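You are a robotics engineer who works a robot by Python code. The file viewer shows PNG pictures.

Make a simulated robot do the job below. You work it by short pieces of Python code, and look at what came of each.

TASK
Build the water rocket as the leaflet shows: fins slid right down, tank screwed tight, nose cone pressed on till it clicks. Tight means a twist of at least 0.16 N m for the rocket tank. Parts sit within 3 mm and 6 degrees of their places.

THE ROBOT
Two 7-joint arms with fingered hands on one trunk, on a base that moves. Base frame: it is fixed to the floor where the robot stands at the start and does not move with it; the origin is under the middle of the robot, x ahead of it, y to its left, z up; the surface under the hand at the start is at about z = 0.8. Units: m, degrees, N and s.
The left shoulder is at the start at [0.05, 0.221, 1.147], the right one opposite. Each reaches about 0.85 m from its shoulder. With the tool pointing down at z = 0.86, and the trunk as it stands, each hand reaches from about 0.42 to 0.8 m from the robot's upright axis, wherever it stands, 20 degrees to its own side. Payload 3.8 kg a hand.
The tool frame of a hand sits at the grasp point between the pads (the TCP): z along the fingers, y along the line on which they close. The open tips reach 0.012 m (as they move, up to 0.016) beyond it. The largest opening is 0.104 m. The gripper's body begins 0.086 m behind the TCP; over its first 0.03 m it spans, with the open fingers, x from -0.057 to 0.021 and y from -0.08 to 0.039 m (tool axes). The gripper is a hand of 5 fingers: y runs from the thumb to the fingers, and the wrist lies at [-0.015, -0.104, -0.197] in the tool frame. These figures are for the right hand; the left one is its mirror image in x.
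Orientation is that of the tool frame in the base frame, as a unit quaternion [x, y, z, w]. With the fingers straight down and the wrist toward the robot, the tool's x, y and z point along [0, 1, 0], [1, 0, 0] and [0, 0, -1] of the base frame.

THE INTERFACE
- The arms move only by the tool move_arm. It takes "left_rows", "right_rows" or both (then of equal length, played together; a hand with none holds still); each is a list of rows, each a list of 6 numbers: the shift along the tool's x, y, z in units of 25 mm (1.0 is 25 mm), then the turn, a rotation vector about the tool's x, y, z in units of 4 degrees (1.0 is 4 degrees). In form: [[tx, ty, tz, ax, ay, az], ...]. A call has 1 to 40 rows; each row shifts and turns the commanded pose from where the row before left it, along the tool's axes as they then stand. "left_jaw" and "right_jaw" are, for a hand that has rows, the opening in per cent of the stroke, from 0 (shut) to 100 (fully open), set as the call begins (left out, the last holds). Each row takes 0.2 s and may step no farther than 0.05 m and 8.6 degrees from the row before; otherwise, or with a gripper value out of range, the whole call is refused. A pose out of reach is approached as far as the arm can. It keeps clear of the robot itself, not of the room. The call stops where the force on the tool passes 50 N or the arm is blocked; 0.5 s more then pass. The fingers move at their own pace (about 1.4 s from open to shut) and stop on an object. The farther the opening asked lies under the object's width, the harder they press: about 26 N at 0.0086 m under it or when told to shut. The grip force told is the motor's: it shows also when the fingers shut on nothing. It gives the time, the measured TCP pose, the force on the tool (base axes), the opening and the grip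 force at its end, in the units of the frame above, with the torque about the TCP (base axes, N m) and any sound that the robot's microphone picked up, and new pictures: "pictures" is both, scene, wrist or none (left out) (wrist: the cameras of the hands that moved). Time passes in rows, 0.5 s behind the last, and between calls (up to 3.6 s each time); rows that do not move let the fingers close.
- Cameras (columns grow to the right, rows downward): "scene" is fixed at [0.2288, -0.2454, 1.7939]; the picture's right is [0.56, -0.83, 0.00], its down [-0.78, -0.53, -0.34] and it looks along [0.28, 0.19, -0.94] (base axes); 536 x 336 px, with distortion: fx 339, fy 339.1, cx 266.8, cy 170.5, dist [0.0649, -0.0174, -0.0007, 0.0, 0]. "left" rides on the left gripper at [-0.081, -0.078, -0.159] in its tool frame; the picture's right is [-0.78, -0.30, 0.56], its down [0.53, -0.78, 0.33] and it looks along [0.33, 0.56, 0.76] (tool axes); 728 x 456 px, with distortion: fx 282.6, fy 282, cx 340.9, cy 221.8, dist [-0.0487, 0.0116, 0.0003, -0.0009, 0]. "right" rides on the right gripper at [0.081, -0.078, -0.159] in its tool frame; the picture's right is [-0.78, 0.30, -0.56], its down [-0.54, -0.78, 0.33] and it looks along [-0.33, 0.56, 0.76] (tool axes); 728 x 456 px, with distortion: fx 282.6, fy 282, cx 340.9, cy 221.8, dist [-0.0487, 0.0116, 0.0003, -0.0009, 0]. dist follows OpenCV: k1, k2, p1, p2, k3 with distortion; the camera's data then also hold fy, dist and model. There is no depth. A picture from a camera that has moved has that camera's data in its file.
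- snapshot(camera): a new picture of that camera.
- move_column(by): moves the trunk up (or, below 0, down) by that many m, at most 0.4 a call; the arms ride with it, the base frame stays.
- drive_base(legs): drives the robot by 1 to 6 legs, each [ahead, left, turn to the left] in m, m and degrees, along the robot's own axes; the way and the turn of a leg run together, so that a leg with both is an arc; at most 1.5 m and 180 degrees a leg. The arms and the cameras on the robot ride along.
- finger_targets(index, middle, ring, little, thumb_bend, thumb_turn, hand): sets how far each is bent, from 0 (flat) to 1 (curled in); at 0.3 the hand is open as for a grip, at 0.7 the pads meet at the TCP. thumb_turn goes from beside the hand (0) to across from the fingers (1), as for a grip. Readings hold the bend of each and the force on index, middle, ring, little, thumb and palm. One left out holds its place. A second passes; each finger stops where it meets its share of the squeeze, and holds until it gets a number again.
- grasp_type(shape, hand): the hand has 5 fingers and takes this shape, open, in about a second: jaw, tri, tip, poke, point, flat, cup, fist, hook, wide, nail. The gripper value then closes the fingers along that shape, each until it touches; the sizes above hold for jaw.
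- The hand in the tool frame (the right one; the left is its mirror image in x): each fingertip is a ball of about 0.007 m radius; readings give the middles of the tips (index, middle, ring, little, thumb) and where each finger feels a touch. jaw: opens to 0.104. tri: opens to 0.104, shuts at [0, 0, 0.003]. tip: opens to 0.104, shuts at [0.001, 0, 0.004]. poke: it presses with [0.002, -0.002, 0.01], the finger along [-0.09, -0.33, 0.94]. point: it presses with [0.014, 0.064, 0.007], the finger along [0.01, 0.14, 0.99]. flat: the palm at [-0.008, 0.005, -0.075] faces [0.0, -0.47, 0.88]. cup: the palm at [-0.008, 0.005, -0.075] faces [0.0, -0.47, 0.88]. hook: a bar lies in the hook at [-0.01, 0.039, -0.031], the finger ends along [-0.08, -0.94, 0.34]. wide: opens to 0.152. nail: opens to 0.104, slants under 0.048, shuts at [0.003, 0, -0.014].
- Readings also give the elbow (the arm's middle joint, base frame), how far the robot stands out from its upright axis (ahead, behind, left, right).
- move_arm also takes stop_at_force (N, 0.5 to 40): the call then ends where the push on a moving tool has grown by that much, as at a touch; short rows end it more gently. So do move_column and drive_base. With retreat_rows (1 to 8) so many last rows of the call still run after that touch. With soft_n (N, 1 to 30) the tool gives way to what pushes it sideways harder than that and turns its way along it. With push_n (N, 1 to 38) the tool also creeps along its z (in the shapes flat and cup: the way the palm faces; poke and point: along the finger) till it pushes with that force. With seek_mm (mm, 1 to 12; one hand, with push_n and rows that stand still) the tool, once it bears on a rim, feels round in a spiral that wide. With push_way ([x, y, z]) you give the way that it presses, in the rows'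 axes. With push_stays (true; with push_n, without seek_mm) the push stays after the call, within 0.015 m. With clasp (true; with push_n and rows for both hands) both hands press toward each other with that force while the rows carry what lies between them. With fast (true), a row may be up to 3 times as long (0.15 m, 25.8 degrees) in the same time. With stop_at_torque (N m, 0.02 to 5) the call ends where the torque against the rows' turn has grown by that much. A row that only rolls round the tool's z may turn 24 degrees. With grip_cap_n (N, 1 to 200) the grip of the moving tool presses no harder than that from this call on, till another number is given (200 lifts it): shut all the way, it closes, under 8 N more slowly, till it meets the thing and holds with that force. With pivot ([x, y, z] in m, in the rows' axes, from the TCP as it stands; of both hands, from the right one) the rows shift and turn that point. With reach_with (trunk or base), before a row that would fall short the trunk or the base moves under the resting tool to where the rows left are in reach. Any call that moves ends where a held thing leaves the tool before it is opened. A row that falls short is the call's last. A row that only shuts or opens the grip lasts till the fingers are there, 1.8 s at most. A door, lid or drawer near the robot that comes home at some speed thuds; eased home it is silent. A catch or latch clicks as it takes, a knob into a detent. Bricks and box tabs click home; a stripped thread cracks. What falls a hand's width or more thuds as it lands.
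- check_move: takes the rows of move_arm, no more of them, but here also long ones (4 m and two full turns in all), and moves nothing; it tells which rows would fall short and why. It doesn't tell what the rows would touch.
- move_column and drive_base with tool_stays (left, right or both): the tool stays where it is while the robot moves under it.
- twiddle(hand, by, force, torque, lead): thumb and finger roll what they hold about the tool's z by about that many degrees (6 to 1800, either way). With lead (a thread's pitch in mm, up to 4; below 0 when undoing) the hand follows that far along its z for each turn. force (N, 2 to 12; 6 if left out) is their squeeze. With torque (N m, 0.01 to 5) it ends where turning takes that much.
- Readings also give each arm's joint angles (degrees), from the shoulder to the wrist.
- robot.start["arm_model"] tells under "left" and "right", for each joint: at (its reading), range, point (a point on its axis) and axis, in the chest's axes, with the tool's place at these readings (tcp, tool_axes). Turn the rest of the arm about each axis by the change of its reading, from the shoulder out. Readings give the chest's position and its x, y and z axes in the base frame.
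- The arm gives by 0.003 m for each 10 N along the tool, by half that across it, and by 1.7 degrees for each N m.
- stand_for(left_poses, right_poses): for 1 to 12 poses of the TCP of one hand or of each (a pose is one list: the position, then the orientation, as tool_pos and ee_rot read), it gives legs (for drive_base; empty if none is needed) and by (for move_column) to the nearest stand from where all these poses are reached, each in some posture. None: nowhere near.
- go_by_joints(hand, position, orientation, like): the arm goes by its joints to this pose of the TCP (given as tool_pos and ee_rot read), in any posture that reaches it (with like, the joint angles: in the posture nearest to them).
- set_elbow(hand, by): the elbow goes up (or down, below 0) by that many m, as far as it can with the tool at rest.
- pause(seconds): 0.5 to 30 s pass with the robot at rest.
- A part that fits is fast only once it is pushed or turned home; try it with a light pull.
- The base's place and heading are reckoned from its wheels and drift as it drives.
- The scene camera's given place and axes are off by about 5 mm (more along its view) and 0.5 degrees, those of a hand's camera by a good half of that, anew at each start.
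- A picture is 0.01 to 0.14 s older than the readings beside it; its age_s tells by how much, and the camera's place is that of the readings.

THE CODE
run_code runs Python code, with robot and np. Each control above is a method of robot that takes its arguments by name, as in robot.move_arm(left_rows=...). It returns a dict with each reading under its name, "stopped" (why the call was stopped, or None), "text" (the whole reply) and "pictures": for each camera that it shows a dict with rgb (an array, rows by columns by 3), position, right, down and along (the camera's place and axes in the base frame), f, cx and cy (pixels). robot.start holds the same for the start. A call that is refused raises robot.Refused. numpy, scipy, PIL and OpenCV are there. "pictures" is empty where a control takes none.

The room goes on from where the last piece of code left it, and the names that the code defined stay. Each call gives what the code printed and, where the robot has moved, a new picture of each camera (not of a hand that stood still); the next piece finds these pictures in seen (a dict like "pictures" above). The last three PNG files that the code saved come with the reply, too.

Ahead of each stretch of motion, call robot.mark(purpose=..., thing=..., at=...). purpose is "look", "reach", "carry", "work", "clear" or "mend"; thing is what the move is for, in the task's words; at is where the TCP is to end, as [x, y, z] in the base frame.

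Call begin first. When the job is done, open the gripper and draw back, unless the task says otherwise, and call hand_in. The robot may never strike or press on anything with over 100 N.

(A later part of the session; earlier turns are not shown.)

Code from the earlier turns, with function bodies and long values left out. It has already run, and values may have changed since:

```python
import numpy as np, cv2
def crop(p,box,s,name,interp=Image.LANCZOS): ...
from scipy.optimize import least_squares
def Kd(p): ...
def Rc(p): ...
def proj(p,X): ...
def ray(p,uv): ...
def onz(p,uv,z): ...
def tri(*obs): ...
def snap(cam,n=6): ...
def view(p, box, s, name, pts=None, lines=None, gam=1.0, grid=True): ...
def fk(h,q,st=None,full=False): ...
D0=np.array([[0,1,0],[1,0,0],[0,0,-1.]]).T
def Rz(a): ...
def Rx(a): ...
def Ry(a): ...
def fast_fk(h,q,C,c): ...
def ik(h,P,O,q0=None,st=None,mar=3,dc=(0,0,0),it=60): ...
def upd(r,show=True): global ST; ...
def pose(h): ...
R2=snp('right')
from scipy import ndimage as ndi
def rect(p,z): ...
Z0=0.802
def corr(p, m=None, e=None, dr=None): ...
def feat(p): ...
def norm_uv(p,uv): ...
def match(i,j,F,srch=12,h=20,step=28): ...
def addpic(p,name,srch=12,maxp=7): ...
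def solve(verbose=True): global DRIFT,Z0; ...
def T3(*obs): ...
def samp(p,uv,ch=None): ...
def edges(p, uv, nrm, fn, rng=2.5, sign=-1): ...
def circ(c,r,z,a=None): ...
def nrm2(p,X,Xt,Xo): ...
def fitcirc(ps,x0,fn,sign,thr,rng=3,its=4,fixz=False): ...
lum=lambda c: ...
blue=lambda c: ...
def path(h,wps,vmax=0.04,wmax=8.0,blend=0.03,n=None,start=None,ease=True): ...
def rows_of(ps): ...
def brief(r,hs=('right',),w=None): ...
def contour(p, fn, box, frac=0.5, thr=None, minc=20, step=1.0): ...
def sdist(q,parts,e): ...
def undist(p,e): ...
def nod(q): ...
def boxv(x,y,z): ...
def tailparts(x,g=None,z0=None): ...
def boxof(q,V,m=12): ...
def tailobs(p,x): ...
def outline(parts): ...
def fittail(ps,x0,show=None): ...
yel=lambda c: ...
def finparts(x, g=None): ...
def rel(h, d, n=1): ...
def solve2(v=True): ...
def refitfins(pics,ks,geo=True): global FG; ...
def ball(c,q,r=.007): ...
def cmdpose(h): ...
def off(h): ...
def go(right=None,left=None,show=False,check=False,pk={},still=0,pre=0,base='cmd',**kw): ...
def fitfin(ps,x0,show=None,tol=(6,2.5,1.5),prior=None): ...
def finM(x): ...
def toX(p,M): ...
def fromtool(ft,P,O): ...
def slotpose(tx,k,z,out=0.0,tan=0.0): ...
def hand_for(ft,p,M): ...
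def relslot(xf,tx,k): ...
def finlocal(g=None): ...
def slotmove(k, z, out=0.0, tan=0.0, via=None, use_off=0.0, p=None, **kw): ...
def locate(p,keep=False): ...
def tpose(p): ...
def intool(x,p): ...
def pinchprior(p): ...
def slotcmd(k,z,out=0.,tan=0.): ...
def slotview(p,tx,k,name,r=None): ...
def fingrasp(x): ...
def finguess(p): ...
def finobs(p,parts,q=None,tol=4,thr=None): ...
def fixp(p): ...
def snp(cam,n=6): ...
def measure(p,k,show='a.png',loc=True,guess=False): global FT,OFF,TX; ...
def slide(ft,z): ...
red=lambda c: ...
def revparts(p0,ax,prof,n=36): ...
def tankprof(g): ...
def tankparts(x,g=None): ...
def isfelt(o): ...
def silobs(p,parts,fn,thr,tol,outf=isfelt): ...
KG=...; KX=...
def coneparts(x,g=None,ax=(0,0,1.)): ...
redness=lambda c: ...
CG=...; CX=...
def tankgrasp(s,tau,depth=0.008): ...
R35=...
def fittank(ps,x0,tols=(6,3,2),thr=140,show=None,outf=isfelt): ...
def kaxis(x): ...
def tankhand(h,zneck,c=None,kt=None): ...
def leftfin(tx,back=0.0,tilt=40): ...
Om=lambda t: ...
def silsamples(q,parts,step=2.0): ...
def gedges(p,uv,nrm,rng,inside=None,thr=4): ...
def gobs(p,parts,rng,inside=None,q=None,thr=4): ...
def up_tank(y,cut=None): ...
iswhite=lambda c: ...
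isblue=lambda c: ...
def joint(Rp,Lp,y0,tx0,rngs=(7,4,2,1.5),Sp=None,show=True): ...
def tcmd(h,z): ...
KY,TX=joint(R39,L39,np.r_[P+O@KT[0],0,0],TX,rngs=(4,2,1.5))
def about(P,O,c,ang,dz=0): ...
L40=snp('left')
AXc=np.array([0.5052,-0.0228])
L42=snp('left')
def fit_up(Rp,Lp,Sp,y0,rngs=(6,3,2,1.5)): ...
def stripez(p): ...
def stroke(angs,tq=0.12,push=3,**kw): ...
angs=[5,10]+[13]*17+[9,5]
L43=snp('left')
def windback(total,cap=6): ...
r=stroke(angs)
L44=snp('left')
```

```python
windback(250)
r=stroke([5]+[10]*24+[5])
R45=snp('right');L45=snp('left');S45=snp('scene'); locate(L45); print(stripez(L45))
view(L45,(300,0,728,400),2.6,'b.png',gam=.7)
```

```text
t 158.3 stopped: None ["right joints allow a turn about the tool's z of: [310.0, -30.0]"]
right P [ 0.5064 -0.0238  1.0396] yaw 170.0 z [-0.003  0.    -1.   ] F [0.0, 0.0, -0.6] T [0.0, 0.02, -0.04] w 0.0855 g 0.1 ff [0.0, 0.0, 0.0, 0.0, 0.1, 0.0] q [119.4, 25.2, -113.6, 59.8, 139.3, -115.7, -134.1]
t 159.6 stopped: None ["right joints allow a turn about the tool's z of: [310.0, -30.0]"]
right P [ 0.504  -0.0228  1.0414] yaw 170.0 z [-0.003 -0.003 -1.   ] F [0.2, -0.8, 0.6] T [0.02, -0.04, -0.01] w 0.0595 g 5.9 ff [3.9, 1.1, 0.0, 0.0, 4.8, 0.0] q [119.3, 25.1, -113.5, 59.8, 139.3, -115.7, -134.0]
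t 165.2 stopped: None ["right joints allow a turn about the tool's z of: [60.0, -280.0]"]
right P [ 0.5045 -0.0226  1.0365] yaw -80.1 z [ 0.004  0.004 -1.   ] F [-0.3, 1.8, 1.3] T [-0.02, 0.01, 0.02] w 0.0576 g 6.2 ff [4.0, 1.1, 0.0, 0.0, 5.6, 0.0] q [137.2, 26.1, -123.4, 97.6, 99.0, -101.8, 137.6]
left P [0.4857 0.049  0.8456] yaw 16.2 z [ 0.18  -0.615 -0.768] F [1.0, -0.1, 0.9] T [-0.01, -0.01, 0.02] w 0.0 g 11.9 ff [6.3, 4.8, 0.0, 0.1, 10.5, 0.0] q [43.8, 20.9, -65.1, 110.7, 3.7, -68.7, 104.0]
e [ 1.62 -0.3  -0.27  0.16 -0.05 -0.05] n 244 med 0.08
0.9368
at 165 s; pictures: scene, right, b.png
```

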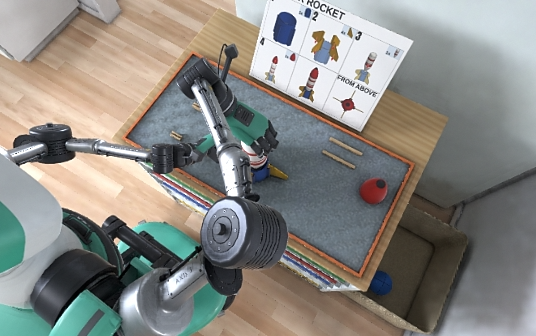

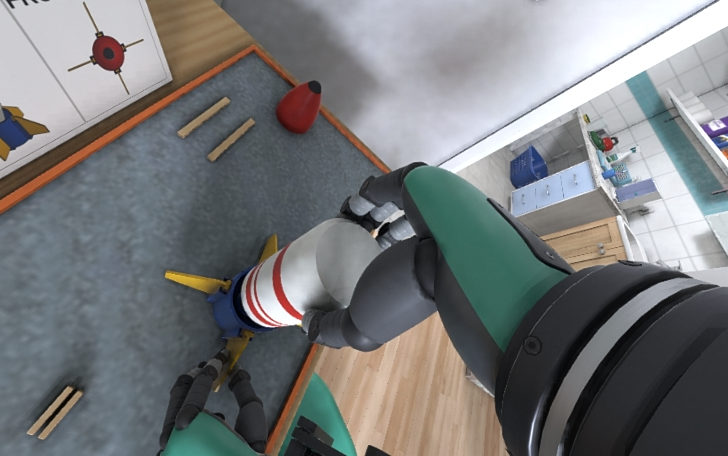

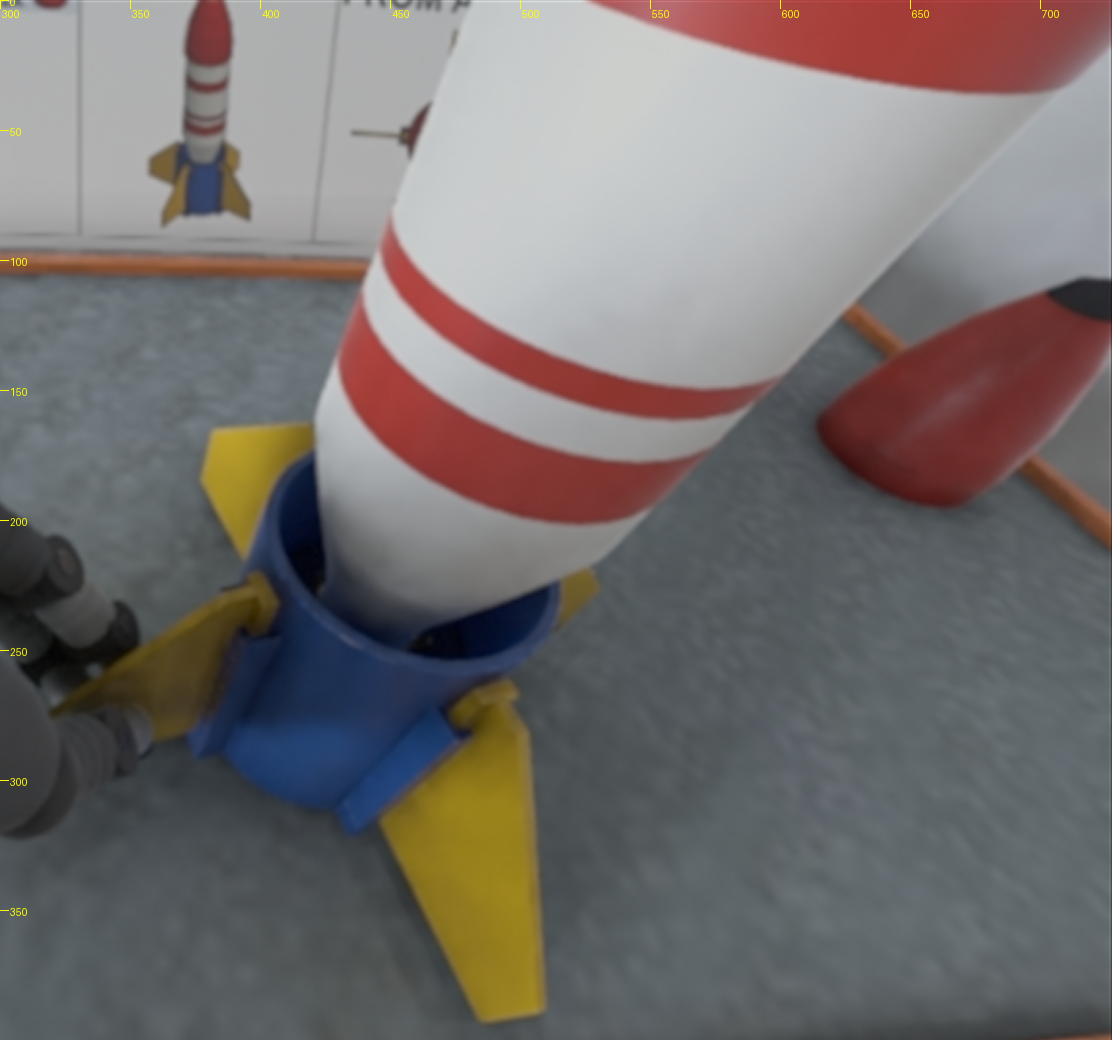

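```python
def windback(total,cap=6,rise=0.0):
    n=int(np.ceil((total-30)/20)); angs=[9]+[(total-30)/n]*n+[14,7]
    rows=[[0]*6]+([[0,0,-rise/.025,0,0,-1]] if rise else [])+[[0,0,0,0,0,-a/4] for a in angs]
    t=robot.check_move(right_rows=rows)['text'].split('\n')[0]; assert t.startswith('every'),t
    r=upd(robot.move_arm(right_rows=rows,right_jaw=84),False);brief(r)
    r=upd(robot.move_arm(right_rows=[[0]*6],right_jaw=45,grip_cap_n=cap),False);brief(r)
windback(246,cap=8,rise=0.004)
r=stroke([5]+[10]*24+[5],push=2.5)
R46=snp('right');L46=snp('left');S46=snp('scene'); locate(L46); print(stripez(L46))
view(L46,(300,0,728,400),2.6,'b.png',gam=.7)
```

```text
t 169.9 stopped: None ["right joints allow a turn about the tool's z of: [310.0, -30.0]"]
right P [ 0.5041 -0.023   1.0417] yaw 170.2 z [ 0.003  0.003 -1.   ] F [0.0, -0.2, 0.4] T [-0.01, 0.0, -0.01] w 0.0855 g 0.1 ff [0.1, 0.1, 0.0, 0.0, 0.0, 0.0] q [118.9, 25.6, -112.9, 60.5, 138.7, -115.3, -134.0]
t 171.2 stopped: None ["right joints allow a turn about the tool's z of: [310.0, -30.0]"]
right P [ 0.5043 -0.023   1.0418] yaw 170.0 z [ 0.003 -0.    -1.   ] F [-0.4, -0.5, 0.1] T [0.02, 0.0, 0.0] w 0.0596 g 7.7 ff [5.2, 2.1, 0.1, 0.0, 6.6, 0.0] q [118.8, 25.5, -112.8, 60.4, 138.6, -115.3, -133.8]
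t 176.9 stopped: None ["right joints allow a turn about the tool's z of: [60.0, -280.0]"]
right P [ 0.5035 -0.0222  1.0388] yaw -80.0 z [-0.002  0.002 -1.   ] F [-1.0, 1.5, 2.6] T [0.02, 0.0, 0.11] w 0.0584 g 8.6 ff [5.0, 2.2, 0.0, 0.0, 8.0, 0.0] q [135.7, 26.8, -121.9, 97.6, 97.8, -102.8, 137.6]
left P [0.4861 0.0489 0.8455] yaw 16.3 z [ 0.179 -0.614 -0.769] F [1.4, -0.4, -0.5] T [0.04, -0.02, 0.02] w 0.0001 g 11.8 ff [6.1, 5.2, 0.0, 0.0, 10.1, 0.1] q [43.4, 20.8, -65.1, 110.3, 3.5, -68.3, 104.0]
e [ 1.66 -0.24 -0.26  0.16 -0.06 -0.06] n 248 med 0.08
0.9347
at 177 s; pictures: scene, b.png
```

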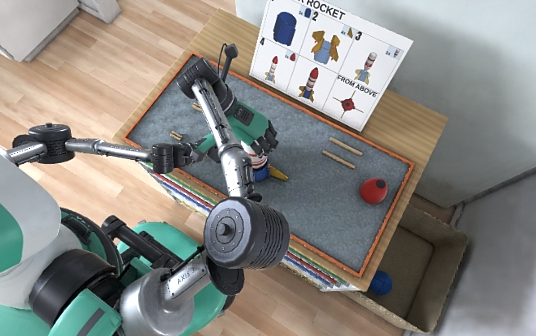

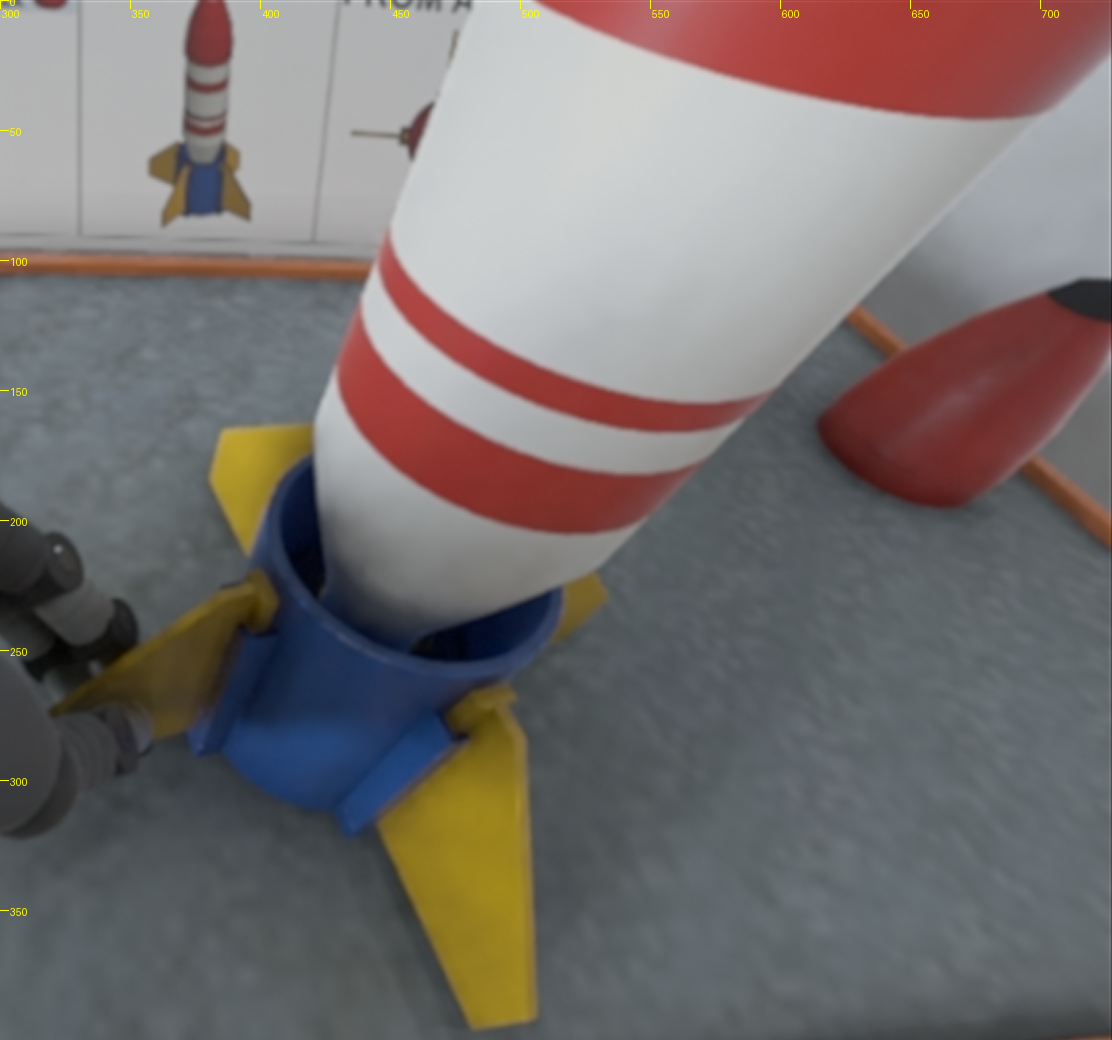

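```python
def tighten(n,a,tq,push=7,**kw):
    rows=[[0]*6]*2+[[0,0,0,0,0,a/4]]*n+[[0]*6]*3
    r=upd(robot.move_arm(right_rows=rows,push_n=push,stop_at_torque=tq,**kw),False);brief(r,['right','left']); print([l for l in r['text'].split('\n') if 'mean' in l]); return r
r=tighten(10,2,0.14,grip_cap_n=14)
L47=snp('left'); view(L47,(300,0,728,400),2.6,'b.png',gam=.7)
```

```text
t 180.2 stopped: stopped in row 10 (right hand): the torque grew by the amount asked; the commanded pose is now the measured one ["right joints allow a turn about the tool's z of: [50.0, -300.0]", 'stopped in row 10 (right hand): the torque grew by the amount asked; the commanded pose is now the measured one']
right P [ 0.5039 -0.0215  1.0393] yaw -92.6 z [ 0.004 -0.    -1.   ] F [-1.5, 0.3, 2.6] T [0.04, 0.0, 0.17] w 0.0568 g 14.0 ff [9.3, 3.7, 0.0, 0.1, 13.6, 0.0] q [133.4, 23.9, -121.5, 91.5, 102.7, -107.4, 146.8]
left P [0.4869 0.0482 0.8456] yaw 16.3 z [ 0.181 -0.615 -0.768] F [2.2, -0.2, 0.9] T [0.04, -0.02, 0.05] w 0.0002 g 12.0 ff [6.9, 5.4, 0.0, 0.1, 9.8, 0.0] q [43.5, 20.9, -65.1, 110.2, 3.5, -68.2, 103.9]
[]
at 180 s; pictures: scene, right, b.png
```

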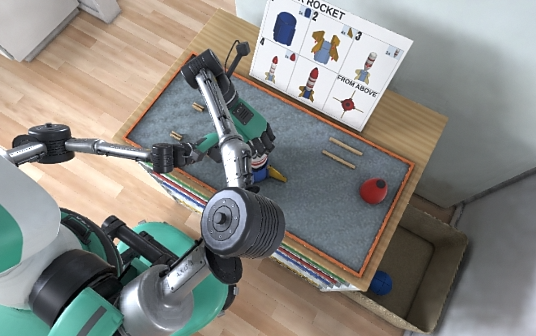

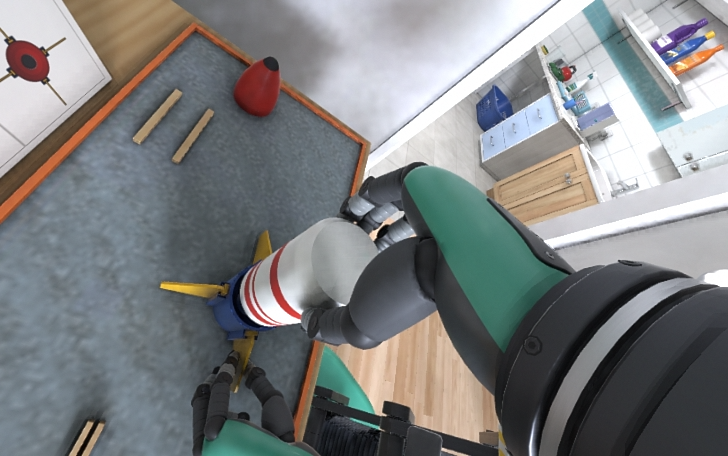

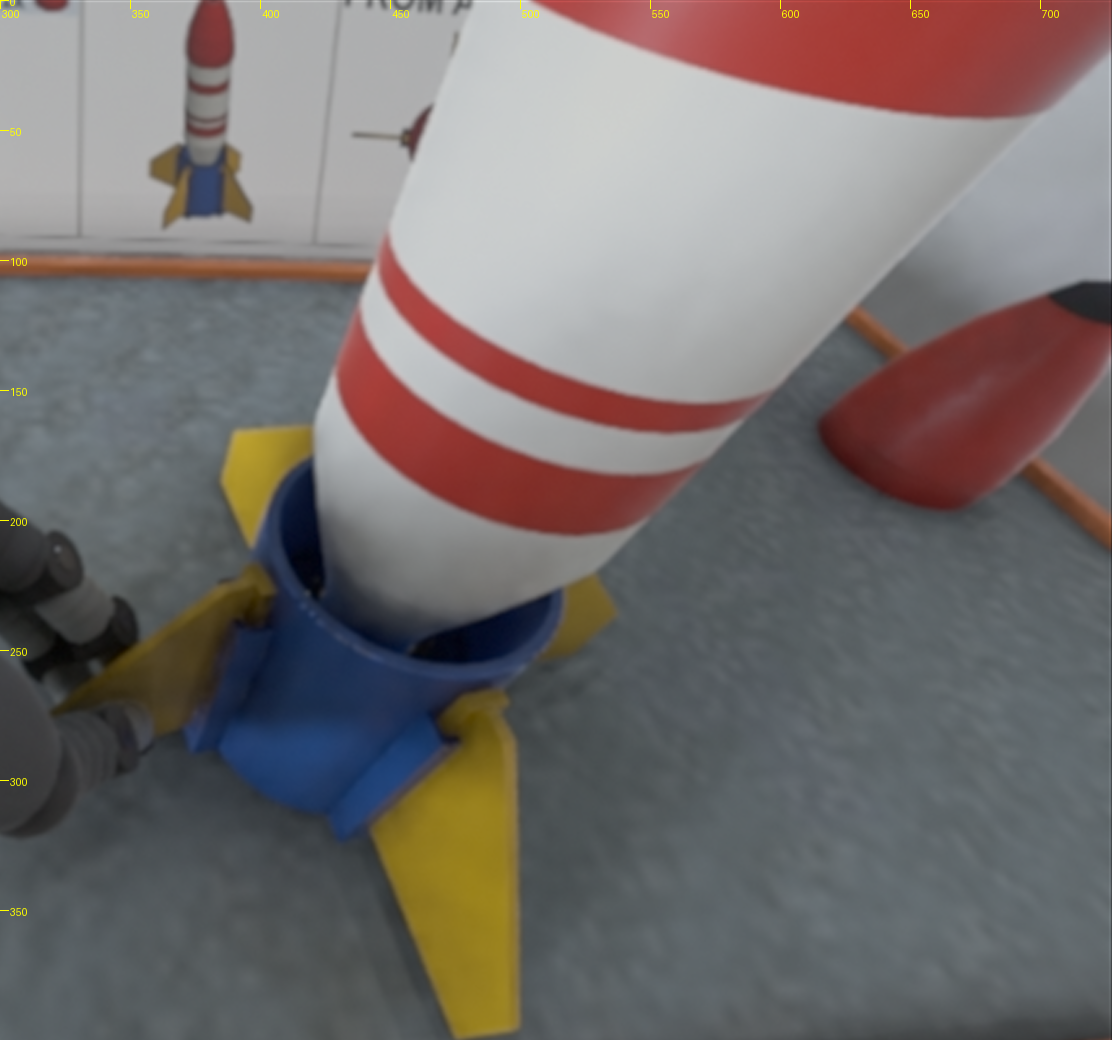

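```python
r=upd(robot.pause(seconds=1.0),False);brief(r,['right','left']); print([l for l in r['text'].split('\n') if 'wrist' in l or 'mean' in l])
```

```text
t 181.2 stopped: None []
right P [ 0.5039 -0.0216  1.0393] yaw -92.6 z [ 0.004 -0.    -1.   ] F [-1.0, 1.1, 2.5] T [0.07, 0.0, 0.17] w 0.0568 g 13.8 ff [9.3, 3.7, 0.0, 0.1, 13.6, 0.0] q [133.4, 23.9, -121.5, 91.5, 102.8, -107.4, 146.8]
left P [0.4869 0.0482 0.8455] yaw 16.3 z [ 0.181 -0.615 -0.768] F [2.9, -0.6, -0.5] T [-0.01, -0.02, 0.02] w 0.0002 g 12.0 ff [6.9, 5.5, 0.0, 0.1, 9.9, 0.1] q [43.5, 20.9, -65.1, 110.2, 3.5, -68.2, 103.9]
['left_wrist_force: [2.9, -0.6, -0.5]', 'left_mean force: [2.62, 0.19, 0.54]', 'left_wrist_torque: [-0.01, -0.02, 0.02]', 'right_wrist_force: [-1.0, 1.1, 2.5]', 'right_mean force: [-1.2, 0.61, 2.52]', 'right_wrist_torque: [0.07, 0.0, 0.17]']
at 181 s; pictures: scene
```

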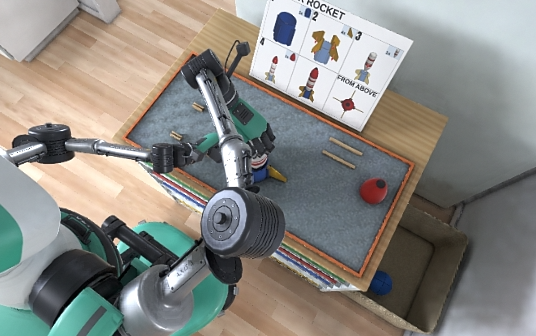

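```python
r=tighten(9,1.2,0.085,push=7)
L48=snp('left'); view(L48,(300,0,728,420),2.6,'b.png',gam=.7)
```

```text
t 183.0 stopped: stopped in row 6 (right hand): the torque grew by the amount asked; the commanded pose is now the measured one ["right joints allow a turn about the tool's z of: [40.0, -300.0]", 'stopped in row 6 (right hand): the torque grew by the amount asked; the commanded pose is now the measured one']
right P [ 0.5037 -0.0217  1.0393] yaw -95.7 z [ 0.004  0.006 -1.   ] F [-1.1, 1.1, 1.9] T [0.06, 0.0, 0.2] w 0.057 g 14.1 ff [9.1, 3.7, 0.0, 0.0, 13.6, 0.1] q [132.8, 23.5, -121.3, 90.1, 103.9, -108.4, 148.9]
left P [0.4874 0.0485 0.8455] yaw 16.2 z [ 0.179 -0.614 -0.769] F [2.0, 0.2, 0.1] T [0.0, 0.02, 0.03] w 0.0002 g 11.5 ff [6.6, 5.5, 0.1, 0.0, 9.7, 0.0] q [43.5, 20.9, -65.0, 110.2, 3.6, -68.1, 103.8]
[]
at 183 s; pictures: scene, right, b.png
```

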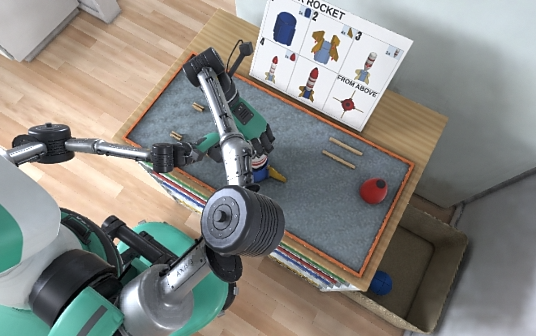

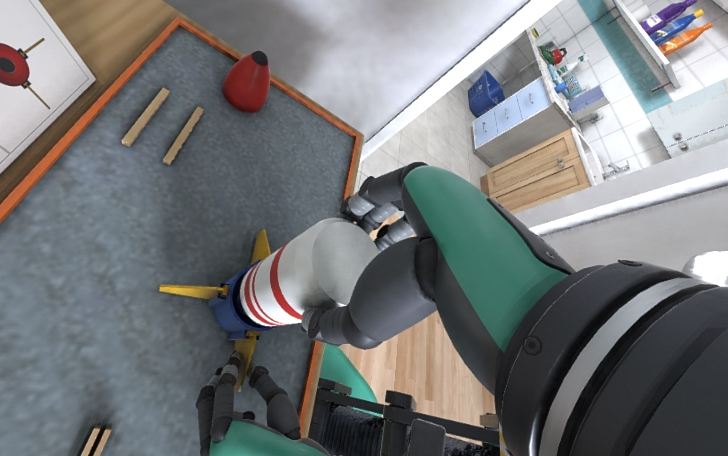

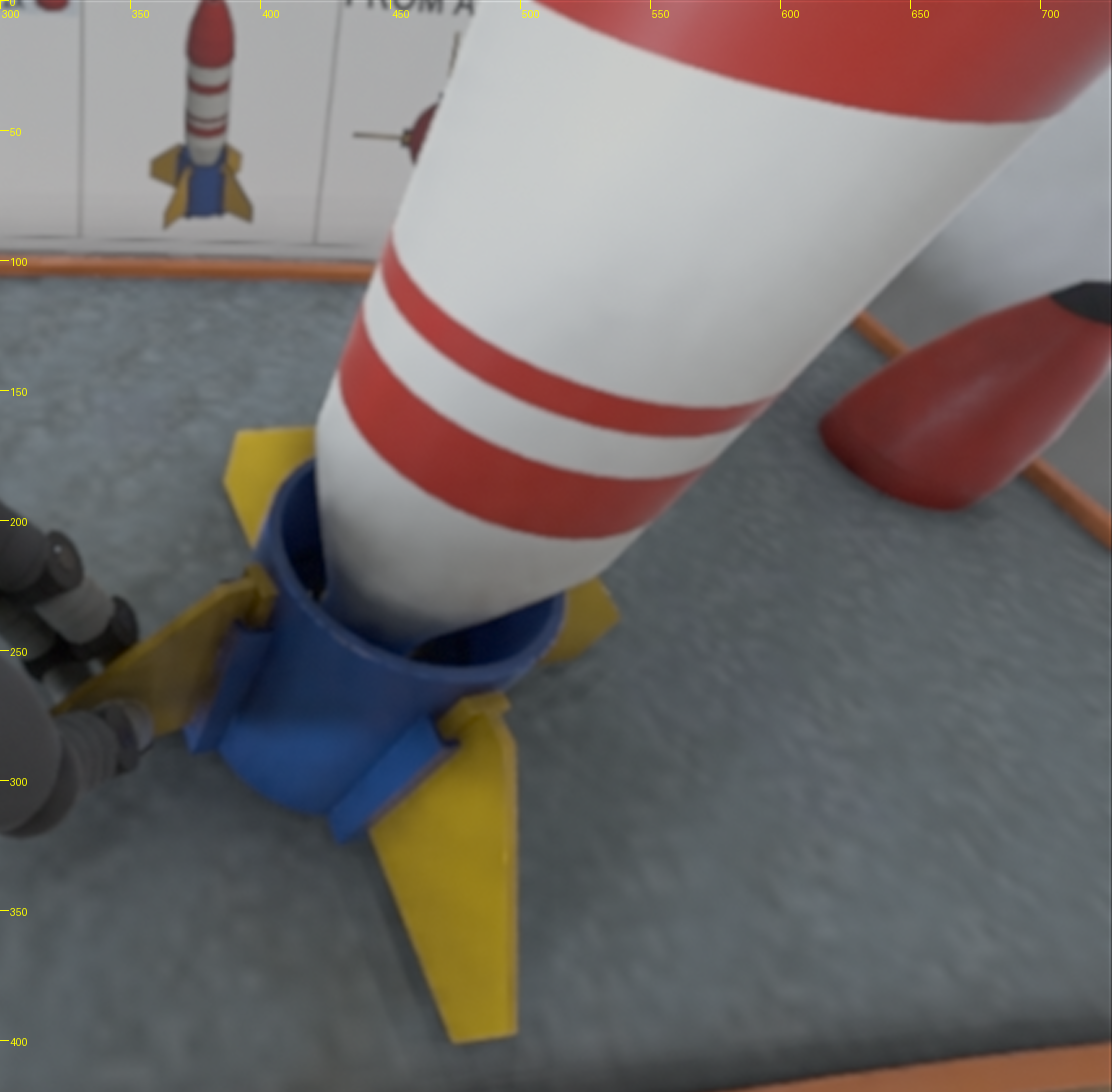

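```python
Pc,Oc=cmdpose('right'); Ocn=Rz(-20)@D0; Pcn=np.r_[CX[:2],Z0+0.027]+Ocn@np.array([0.001,0,0])
W=[(Pc+[0,0,0.05],Oc),(np.array([0.56,-0.17,1.09]),Rz(-60)@D0),(Pcn+[0,0,0.14],Ocn),(Pcn+[0,0,0.085],Ocn)]
Pp=np.array([.504,-.022,1.10])
rows=rows_of(path('right',W+[(Pcn,Ocn)],start=(Pc,Oc),vmax=0.035,blend=0.015)); t=robot.check_move(right_rows=rows)['text'];print(len(rows),t)
rows=rows_of(path('right',W+[(Pcn,Ocn),(Pcn+[0,0,0.15],Ocn),(Pp+[.03,-.1,0.01],Ocn),(Pp,Ocn),(Pp-[0,0,.04],Ocn)],start=(Pc,Oc),vmax=0.048,wmax=8.5,blend=0.005)); print(len(rows),robot.check_move(right_rows=rows)['text'])
if t.startswith('every row'):
    robot.mark(purpose='reach',thing='nose cone',at=list(Pcn))
    r=go(right=W,right_jaw=96,pre=2,pk=dict(vmax=0.035,blend=0.015)); brief(r,['left'])
    R49=snp('right');S49=snp('scene');L49=snp('left');locate(R49);locate(L49)
    def fitcone(ps,x0,tols=(8,3,2)):
        x=np.array(x0,float)
        for tol in tols:
            ob=[silobs(p,coneparts(x),redness,35,tol) for p in ps]
            s=least_squares(lambda y:np.concatenate([sdist(q,coneparts(np.r_[y,Z0]),e) for q,e,_ in ob if len(e)]),x[:2],loss='cauchy',f_scale=.4 if tol<5 else 1.5,x_scale=.001); x=np.r_[s.x,Z0]
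        print('cone',x,np.median(abs(s.fun)),len(s.fun)); return x
    CG[-1]=0.0115
    cx=fitcone([R49],CX); view(corr(R49),(220,180,420,380),5,'a.png',lines=outline(coneparts(cx)))
```

```text
18 every row is in reach
right fingertips at the last pose, as now bent (base frame): [[0.677, -0.352, 0.832], [0.67, -0.368, 0.832], [0.658, -0.381, 0.835], [0.655, -0.396, 0.848], [0.605, -0.332, 0.832]]
27 every row is in reach
right fingertips at the last pose, as now bent (base frame): [[0.541, -0.029, 1.056], [0.534, -0.045, 1.056], [0.522, -0.058, 1.059], [0.52, -0.073, 1.072], [0.469, -0.01, 1.057]]
t 188.3 stopped: None ["right joints allow a turn about the tool's z of: [80.0, -50.0]"]
right P [ 0.6405 -0.3434  0.9199] yaw -20.0 z [-0.004 -0.001 -1.   ] F [0.3, 0.4, -0.3] T [0.0, -0.03, 0.02] w 0.0959 g 0.0 ff [0.0, 0.1, 0.1, 0.0, 0.0, 0.0] q [113.6, 60.8, -120.8, 67.7, 83.9, -44.8, 33.6] err_mm [ 1.4  2.1 -0.6] deg [-0.   0.3 -0. ]
t 188.3 stopped: None ["right joints allow a turn about the tool's z of: [80.0, -50.0]"]
left P [0.4861 0.0479 0.8453] yaw 16.3 z [ 0.181 -0.617 -0.766] F [-0.1, 0.1, -0.5] T [0.01, 0.02, -0.01] w 0.0002 g 11.8 ff [5.7, 5.8, 0.0, 0.1, 11.3, 0.0] q [43.3, 20.9, -65.1, 110.0, 3.6, -67.8, 103.9]
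e [ 0.73  0.35 -0.29 -0.04  0.15  0.13] n 68 med 0.08
e [ 1.28 -0.98  0.65  0.05 -0.07  0.02] n 240 med 0.08
cone [ 0.6388 -0.3465  0.8085] 0.24017054087477163 216
at 188 s; pictures: scene, right, a.png
```

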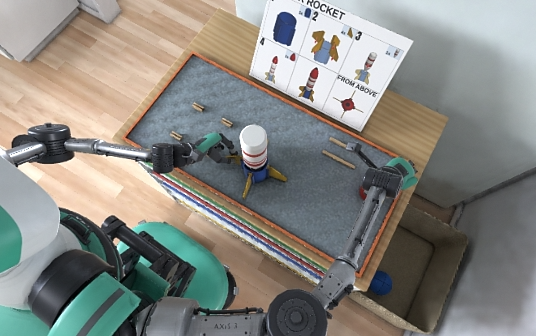

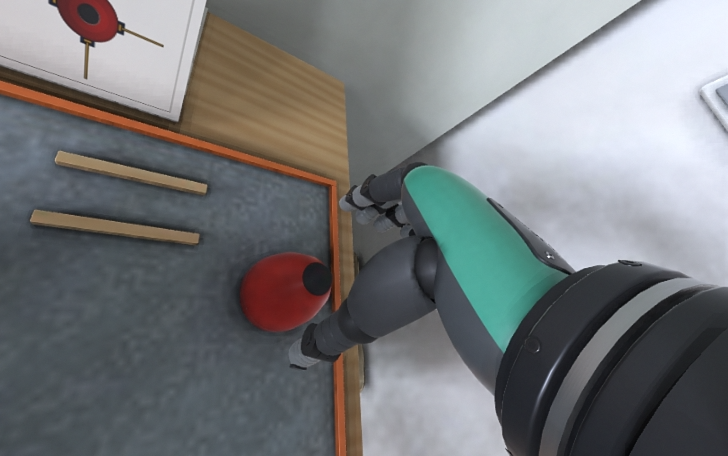

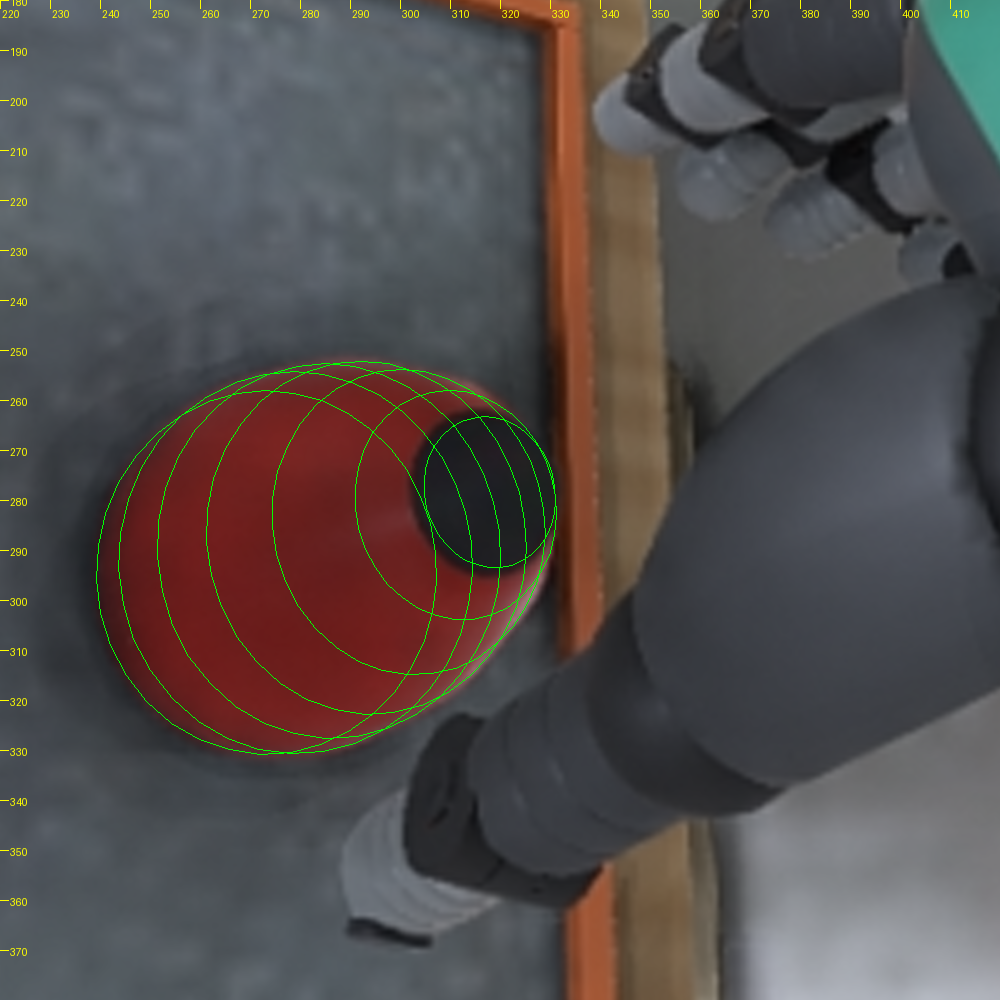

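```python
Pcn=np.r_[cx[:2],Z0+0.029]
r=go(right=[(Pcn,Ocn)],pk=dict(vmax=0.017))
R50=snp('right');locate(R50); cx2=fitcone([R50],cx); P,O=tpose(R50); d=O.T@(cx2-P); print('cone base in tool',d)
if np.hypot(*d[:2])<0.004:
    r=upd(robot.move_arm(right_rows=[[0]*6]*3,right_jaw=45,grip_cap_n=14),False);brief(r);print(r['right_fingertips'])
    R51=snp('right');locate(R51); cx3=fitcone([R51],cx); P,O=tpose(R51); print(O.T@(cx3-P))
    view(corr(R51),(220,180,420,380),5,'a.png',lines=outline(coneparts(cx3)))
```

```text
t 190.2 stopped: None ["right joints allow a turn about the tool's z of: [70.0, -10.0]"]
right P [ 0.6391 -0.3461  0.8374] yaw -20.2 z [-0.004  0.002 -1.   ] F [-0.2, 0.4, 0.3] T [-0.02, 0.03, 0.01] w 0.0959 g 0.0 ff [0.1, 0.0, 0.0, 0.1, 0.0, 0.0] q [105.0, 57.8, -123.7, 63.4, 83.9, -34.6, 36.6] err_mm [ 0.3  0.4 -0.1] deg [ 0.1  0.2 -0.2]
e [ 0.1   0.75  1.12 -0.04  0.1  -0.07] n 46 med 0.12
cone [ 0.6386 -0.3462  0.8085] 0.1926408539834199 180
cone base in tool [ 0.0005 -0.0009  0.0298]
t 191.8 stopped: None ["right joints allow a turn about the tool's z of: [70.0, -10.0]"]
right P [ 0.6393 -0.346   0.8375] yaw -20.0 z [-0.004 -0.001 -1.   ] F [-0.6, 0.0, -0.7] T [-0.04, 0.01, 0.0] w 0.0606 g 14.4 ff [7.7, 4.8, 0.0, 0.0, 13.1, 0.0] q [105.0, 57.8, -123.7, 63.4, 83.9, -34.6, 36.6]
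[[0.0062, 0.0394, 0.004], [-0.0119, 0.0381, 0.0049], [-0.0277, 0.0318, -0.0003], [-0.0423, 0.0336, -0.012], [0.0014, -0.0386, 0.0026]]
e [ 0.07  1.1   1.24 -0.25  0.13 -0.06] n 48 med 0.13
cone [ 0.6406 -0.347   0.8085] 0.21294047008429828 146
[0.0002 0.0012 0.03  ]
at 192 s; pictures: scene, right, a.png
```

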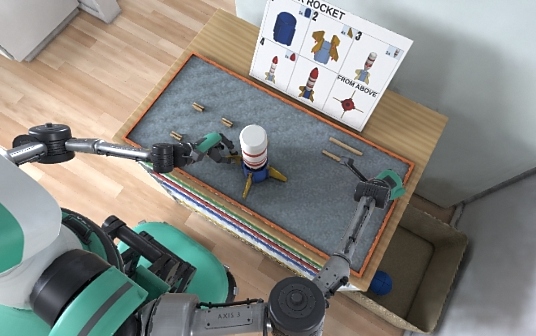

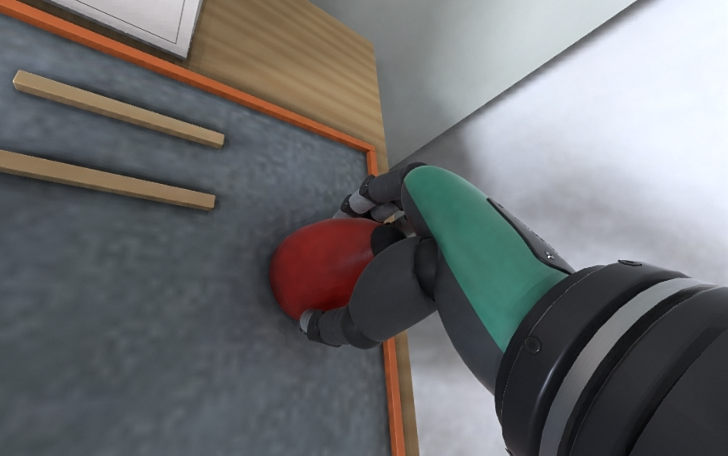

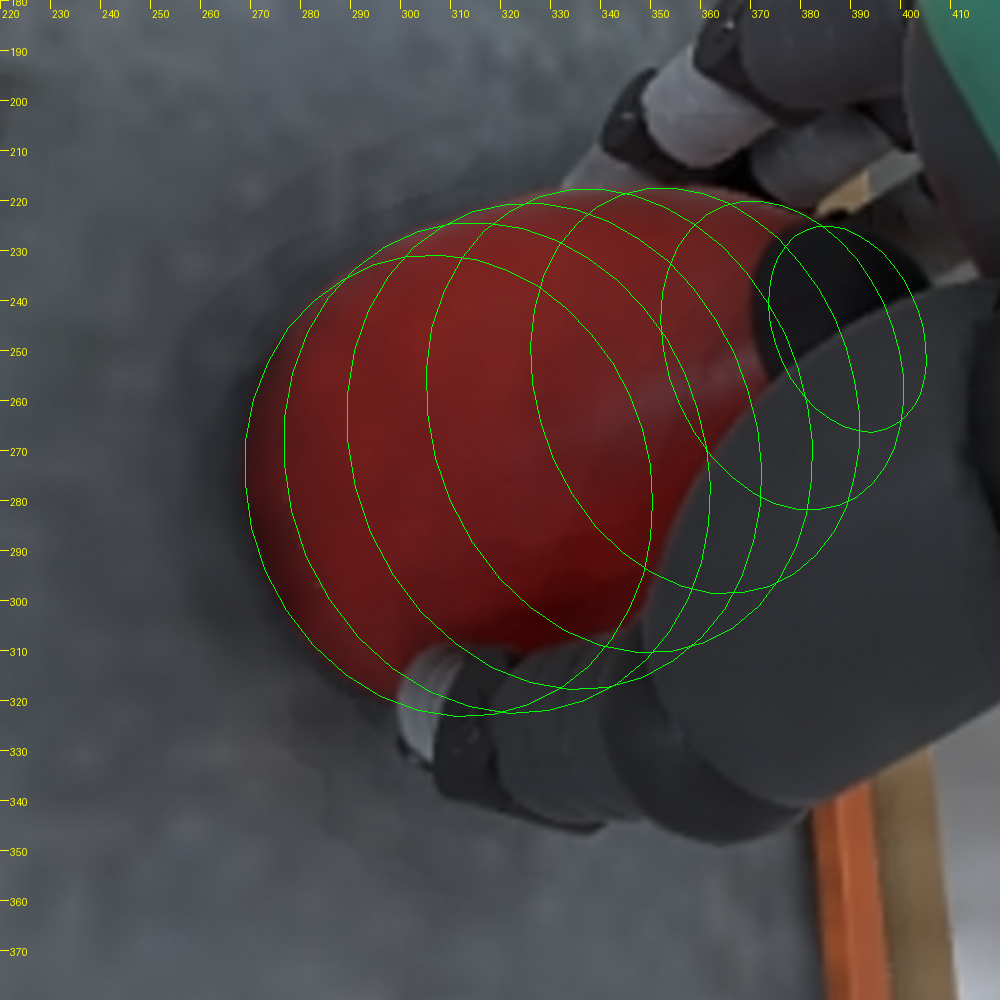

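```python
CT=np.array([0.0002,0.0012,0.030])
KY,top=fit_up(None,L49,S49,np.array([.504,-.022,.85,0,0])); tx=fittail([S49],np.r_[TX[:2],10])
Pc,Oc=cmdpose('right'); Pp=np.r_[top[:2],1.0545+0.014]-Ocn@CT; print(Pp)
W=[(Pc+[0,0,0.10],Ocn),(Pp+[0.045,-0.11,0.012],Ocn),(Pp+[0,0,0.010],Ocn),(Pp,Ocn)]
ps=path('right',W,start=(Pc,Oc),vmax=0.03,blend=0.02); print(min(P[2]-0.03 for P,O in ps if np.hypot(*(P[:2]-top[:2]))<0.10))
if np.hypot(*(top[:2]-[.504,-.022]))<0.005:
    robot.mark(purpose='carry',thing='nose cone',at=list(Pp))
    r=go(right=W,pk=dict(vmax=0.03,blend=0.02),still=2); print(r['right_fingertips'])
    R52=snp('right');S52=snp('scene');L52=snp('left');locate(R52);locate(L52)
```

```text
tank [ 0.4984 -0.021   0.8525  1.1497 -0.7473] top [ 0.5025 -0.0237  1.057 ] 0.22 [154, 14]
tail [ 0.502  -0.0221 10.    ] med 0.03 7
[ 0.5013 -0.0235  1.0985]
1.068500000000022
t 196.1 stopped: None ["right joints allow a turn about the tool's z of: [120.0, -190.0]"]
right P [ 0.5034 -0.0221  1.097 ] yaw -20.1 z [-0.002 -0.001 -1.   ] F [0.5, 0.6, -0.9] T [0.0, -0.01, 0.04] w 0.0601 g 13.9 ff [7.8, 5.1, 0.1, 0.1, 12.8, 0.0] q [139.2, 49.2, -111.4, 115.0, 81.7, -84.3, 82.9] err_mm [ 2.1  1.4 -1.5] deg [-0.1  0.1 -0.1]
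[[0.006, 0.0379, 0.0034], [-0.0113, 0.0386, 0.0036], [-0.0274, 0.031, 0.0004], [-0.0423, 0.0336, -0.012], [0.0, -0.0383, 0.0029]]
e [0.11 0.06 0.21 0.01 0.04 0.01] n 256 med 0.06
e [ 1.29 -0.84  0.65  0.05 -0.05  0.01] n 225 med 0.07
at 196 s; pictures: scene, right
```

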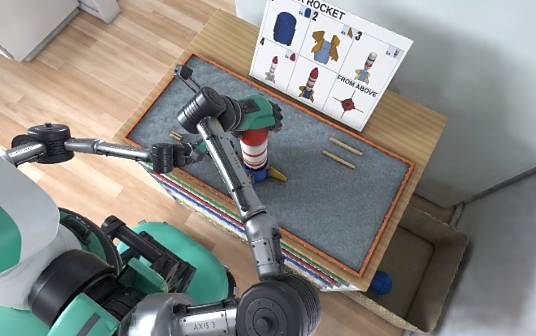

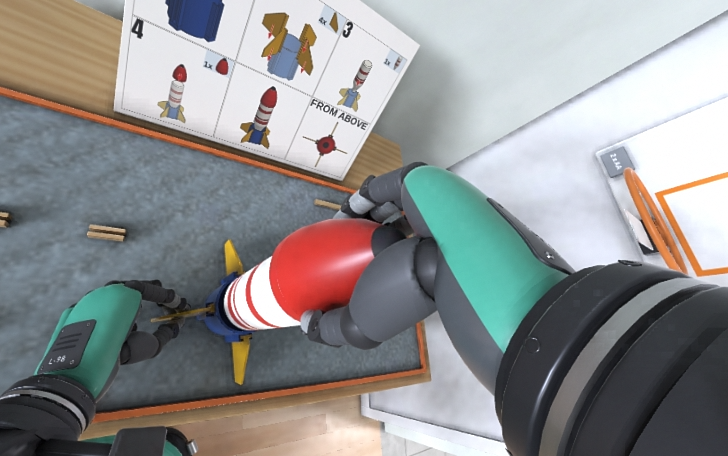

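```python
def ringpts(c,ax,r_,a):
    u=np.cross(ax,[1,0.01,0.02]);u/=np.linalg.norm(u);v=np.cross(ax,u);n=u*np.cos(a)[:,None]+v*np.sin(a)[:,None]; return c+r_*n,n
A_=np.radians(np.arange(0,360,4.))
kx=fittank([R35,R2],KX); ax=kaxis(kx); q=corr(R35); ss=np.arange(0.02,0.135,0.0001); prof=[]
for s_ in ss:
    X,n=ringpts(kx[:3]+ax*s_,ax,.0325,A_); k=(n[:,2]>.5)&(n[:,0]>-.2); u=proj(q,X[k]); prof.append(np.median(ndi.map_coordinates(redness(R35['f32']),[u[:,1],u[:,0]],order=1)))
prof=np.array(prof); b=prof>prof.max()/2; SE=[(ss[i],1 if b[i+1] else -1) for i in range(len(b)-1) if b[i]!=b[i+1]]; print(SE)
def stripeobs(p,y,rg):
    q=corr(p); ax=-(Ry(y[3])@Rx(-y[4])@np.array([0,0,1.])); b0=y[:3]-ax*KG[6]; out=[]
    for s_,sg in SE:
        X,n=ringpts(b0+ax*s_,ax,.0325,A_); v=q['position']-X; v/=np.linalg.norm(v,axis=1)[:,None]; k=((n*v).sum(1)>.12)&(((X-q['position'])@q['along'])>.03)
        if k.sum()<3: continue
        u,nn=nrm2(q,X[k],ringpts(b0+ax*s_,ax,.0325,A_[k]+.01)[0],X[k]+ax*.001); h,w=p['rgb'].shape[:2]
        e,g=edges(p,u,nn,redness,rg,sg); kk=(g>15)&(u.min(1)>5)&(u[:,0]<w-6)&(u[:,1]<h-6)
        if kk.any(): out.append((q,s_,A_[k][kk],e[kk],nn[kk]))
    return out
def fit_up2(Rp,Lp,Sp,y0,rngs=(4,2.5,1.5),cutR=None):
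    y=np.array(y0,float);cut=max(0.01,y[2]+KG[6]-1.012)
    for rg in rngs:
        ob=[];so=[]
        for p,c in ((Rp,cutR),(Lp,cut),(Sp,cutR)):
            if p is None: continue
            ob.append((nod(corr(p)),c,gobs(p,up_tank(y,c),min(rg,2) if p is Sp else rg,lambda c:c.max(-1)>90,thr=10)[0])); so+=stripeobs(p,y,min(rg,1.5) if p is Sp else rg)
        def f(z):
            ax=-(Ry(z[3])@Rx(-z[4])@np.array([0,0,1.])); b0=z[:3]-ax*KG[6]
            return np.concatenate([sdist(q,up_tank(z,c),e) for q,c,e in ob if len(e)]+[((proj(q,ringpts(b0+ax*s_,ax,.0325,a)[0])-e)*n).sum(1) for q,s_,a,e,n in so])
        s=least_squares(f,y,loss='cauchy',f_scale=.4 if rg<3 else 1,x_scale=[.001]*3+[1,1],max_nfev=15);y=s.x
    top=y[:3]+Ry(y[3])@Rx(-y[4])@np.array([0,0,KG[6]]); print('tank',y,'top',top,np.median(abs(s.fun)).round(2),len(s.fun)); return y,top
KY,top=fit_up2(R52,L52,S52,np.array([.5025,-.023,.850,0,0]),cutR=0.01)
def coneax(y): return Ry(y[3])@Rx(-y[4])@np.array([0,0,1.])
isred=lambda c:(c[...,0]>1.5*c[...,1])
def fitcone5(ps,y0,prior,rngs=(5,3,1.5)):
    y=np.array(y0,float)
    for rg in rngs:
        ob=[(nod(corr(p)),gobs(p,coneparts(y,ax=coneax(y)),rg if p['cam']!='scene' else min(rg,2),isred,thr=8)[0]) for p in ps]
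        s=least_squares(lambda z:np.concatenate([sdist(q,coneparts(z,ax=coneax(z)),e) for q,e in ob if len(e)]+[prior(z)]),y,loss='cauchy',f_scale=.4 if rg<3 else 1,x_scale=[.001]*3+[1,1],max_nfev=15);y=s.x
    print('cone',y,np.median(abs(s.fun)).round(2),[len(e) for _,e in ob]);return y
P,O=tpose(R52); c0=P+O@CT
CY=fitcone5([R52,S52],np.r_[c0,0,0],lambda z:np.repeat((z[:3]+coneax(z)*.026-(P+O@(CT-[0,0,.026])))*1000*.3,3))
print('cone - top mm',(CY[:3]-top)*1000,'pred',(c0-top)*1000); off('right')
view(corr(R52),(200,195,420,360),5,'a.png',lines=outline(coneparts(CY,ax=coneax(CY)))+outline(up_tank(KY)[:2]))
view(corr(S52),(225,95,295,190),11,'b.png',lines=outline(coneparts(CY,ax=coneax(CY))[:1])+outline(up_tank(KY)[:2]))
```

```text
tank [ 0.7035 -0.28    0.8408 93.7104  0.0184] 0.17 [286, 174]
[(np.float64(0.04129999999999987), 1), (np.float64(0.05479999999999979), -1), (np.float64(0.09129999999999958), 1), (np.float64(0.09679999999999954), -1), (np.float64(0.10519999999999949), 1), (np.float64(0.1197999999999994), -1)]
tank [ 0.5007 -0.0226  0.851   0.143  -0.1264] top [ 0.5012 -0.023   1.0556] 0.27 608
cone [ 0.5034 -0.0209  1.0686  1.3125 -4.56  ] 0.14 [72, 18]
cone - top mm [ 2.2832  2.1676 12.9693] pred [ 2.6683  0.8558 13.1095]
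right cmd [ 0.5014 -0.0229  1.0983] meas-cmd mm [ 2.   0.8 -1.3] deg [-0.05  0.   -0.15]
at 196 s; pictures: scene, a.png, b.png
```

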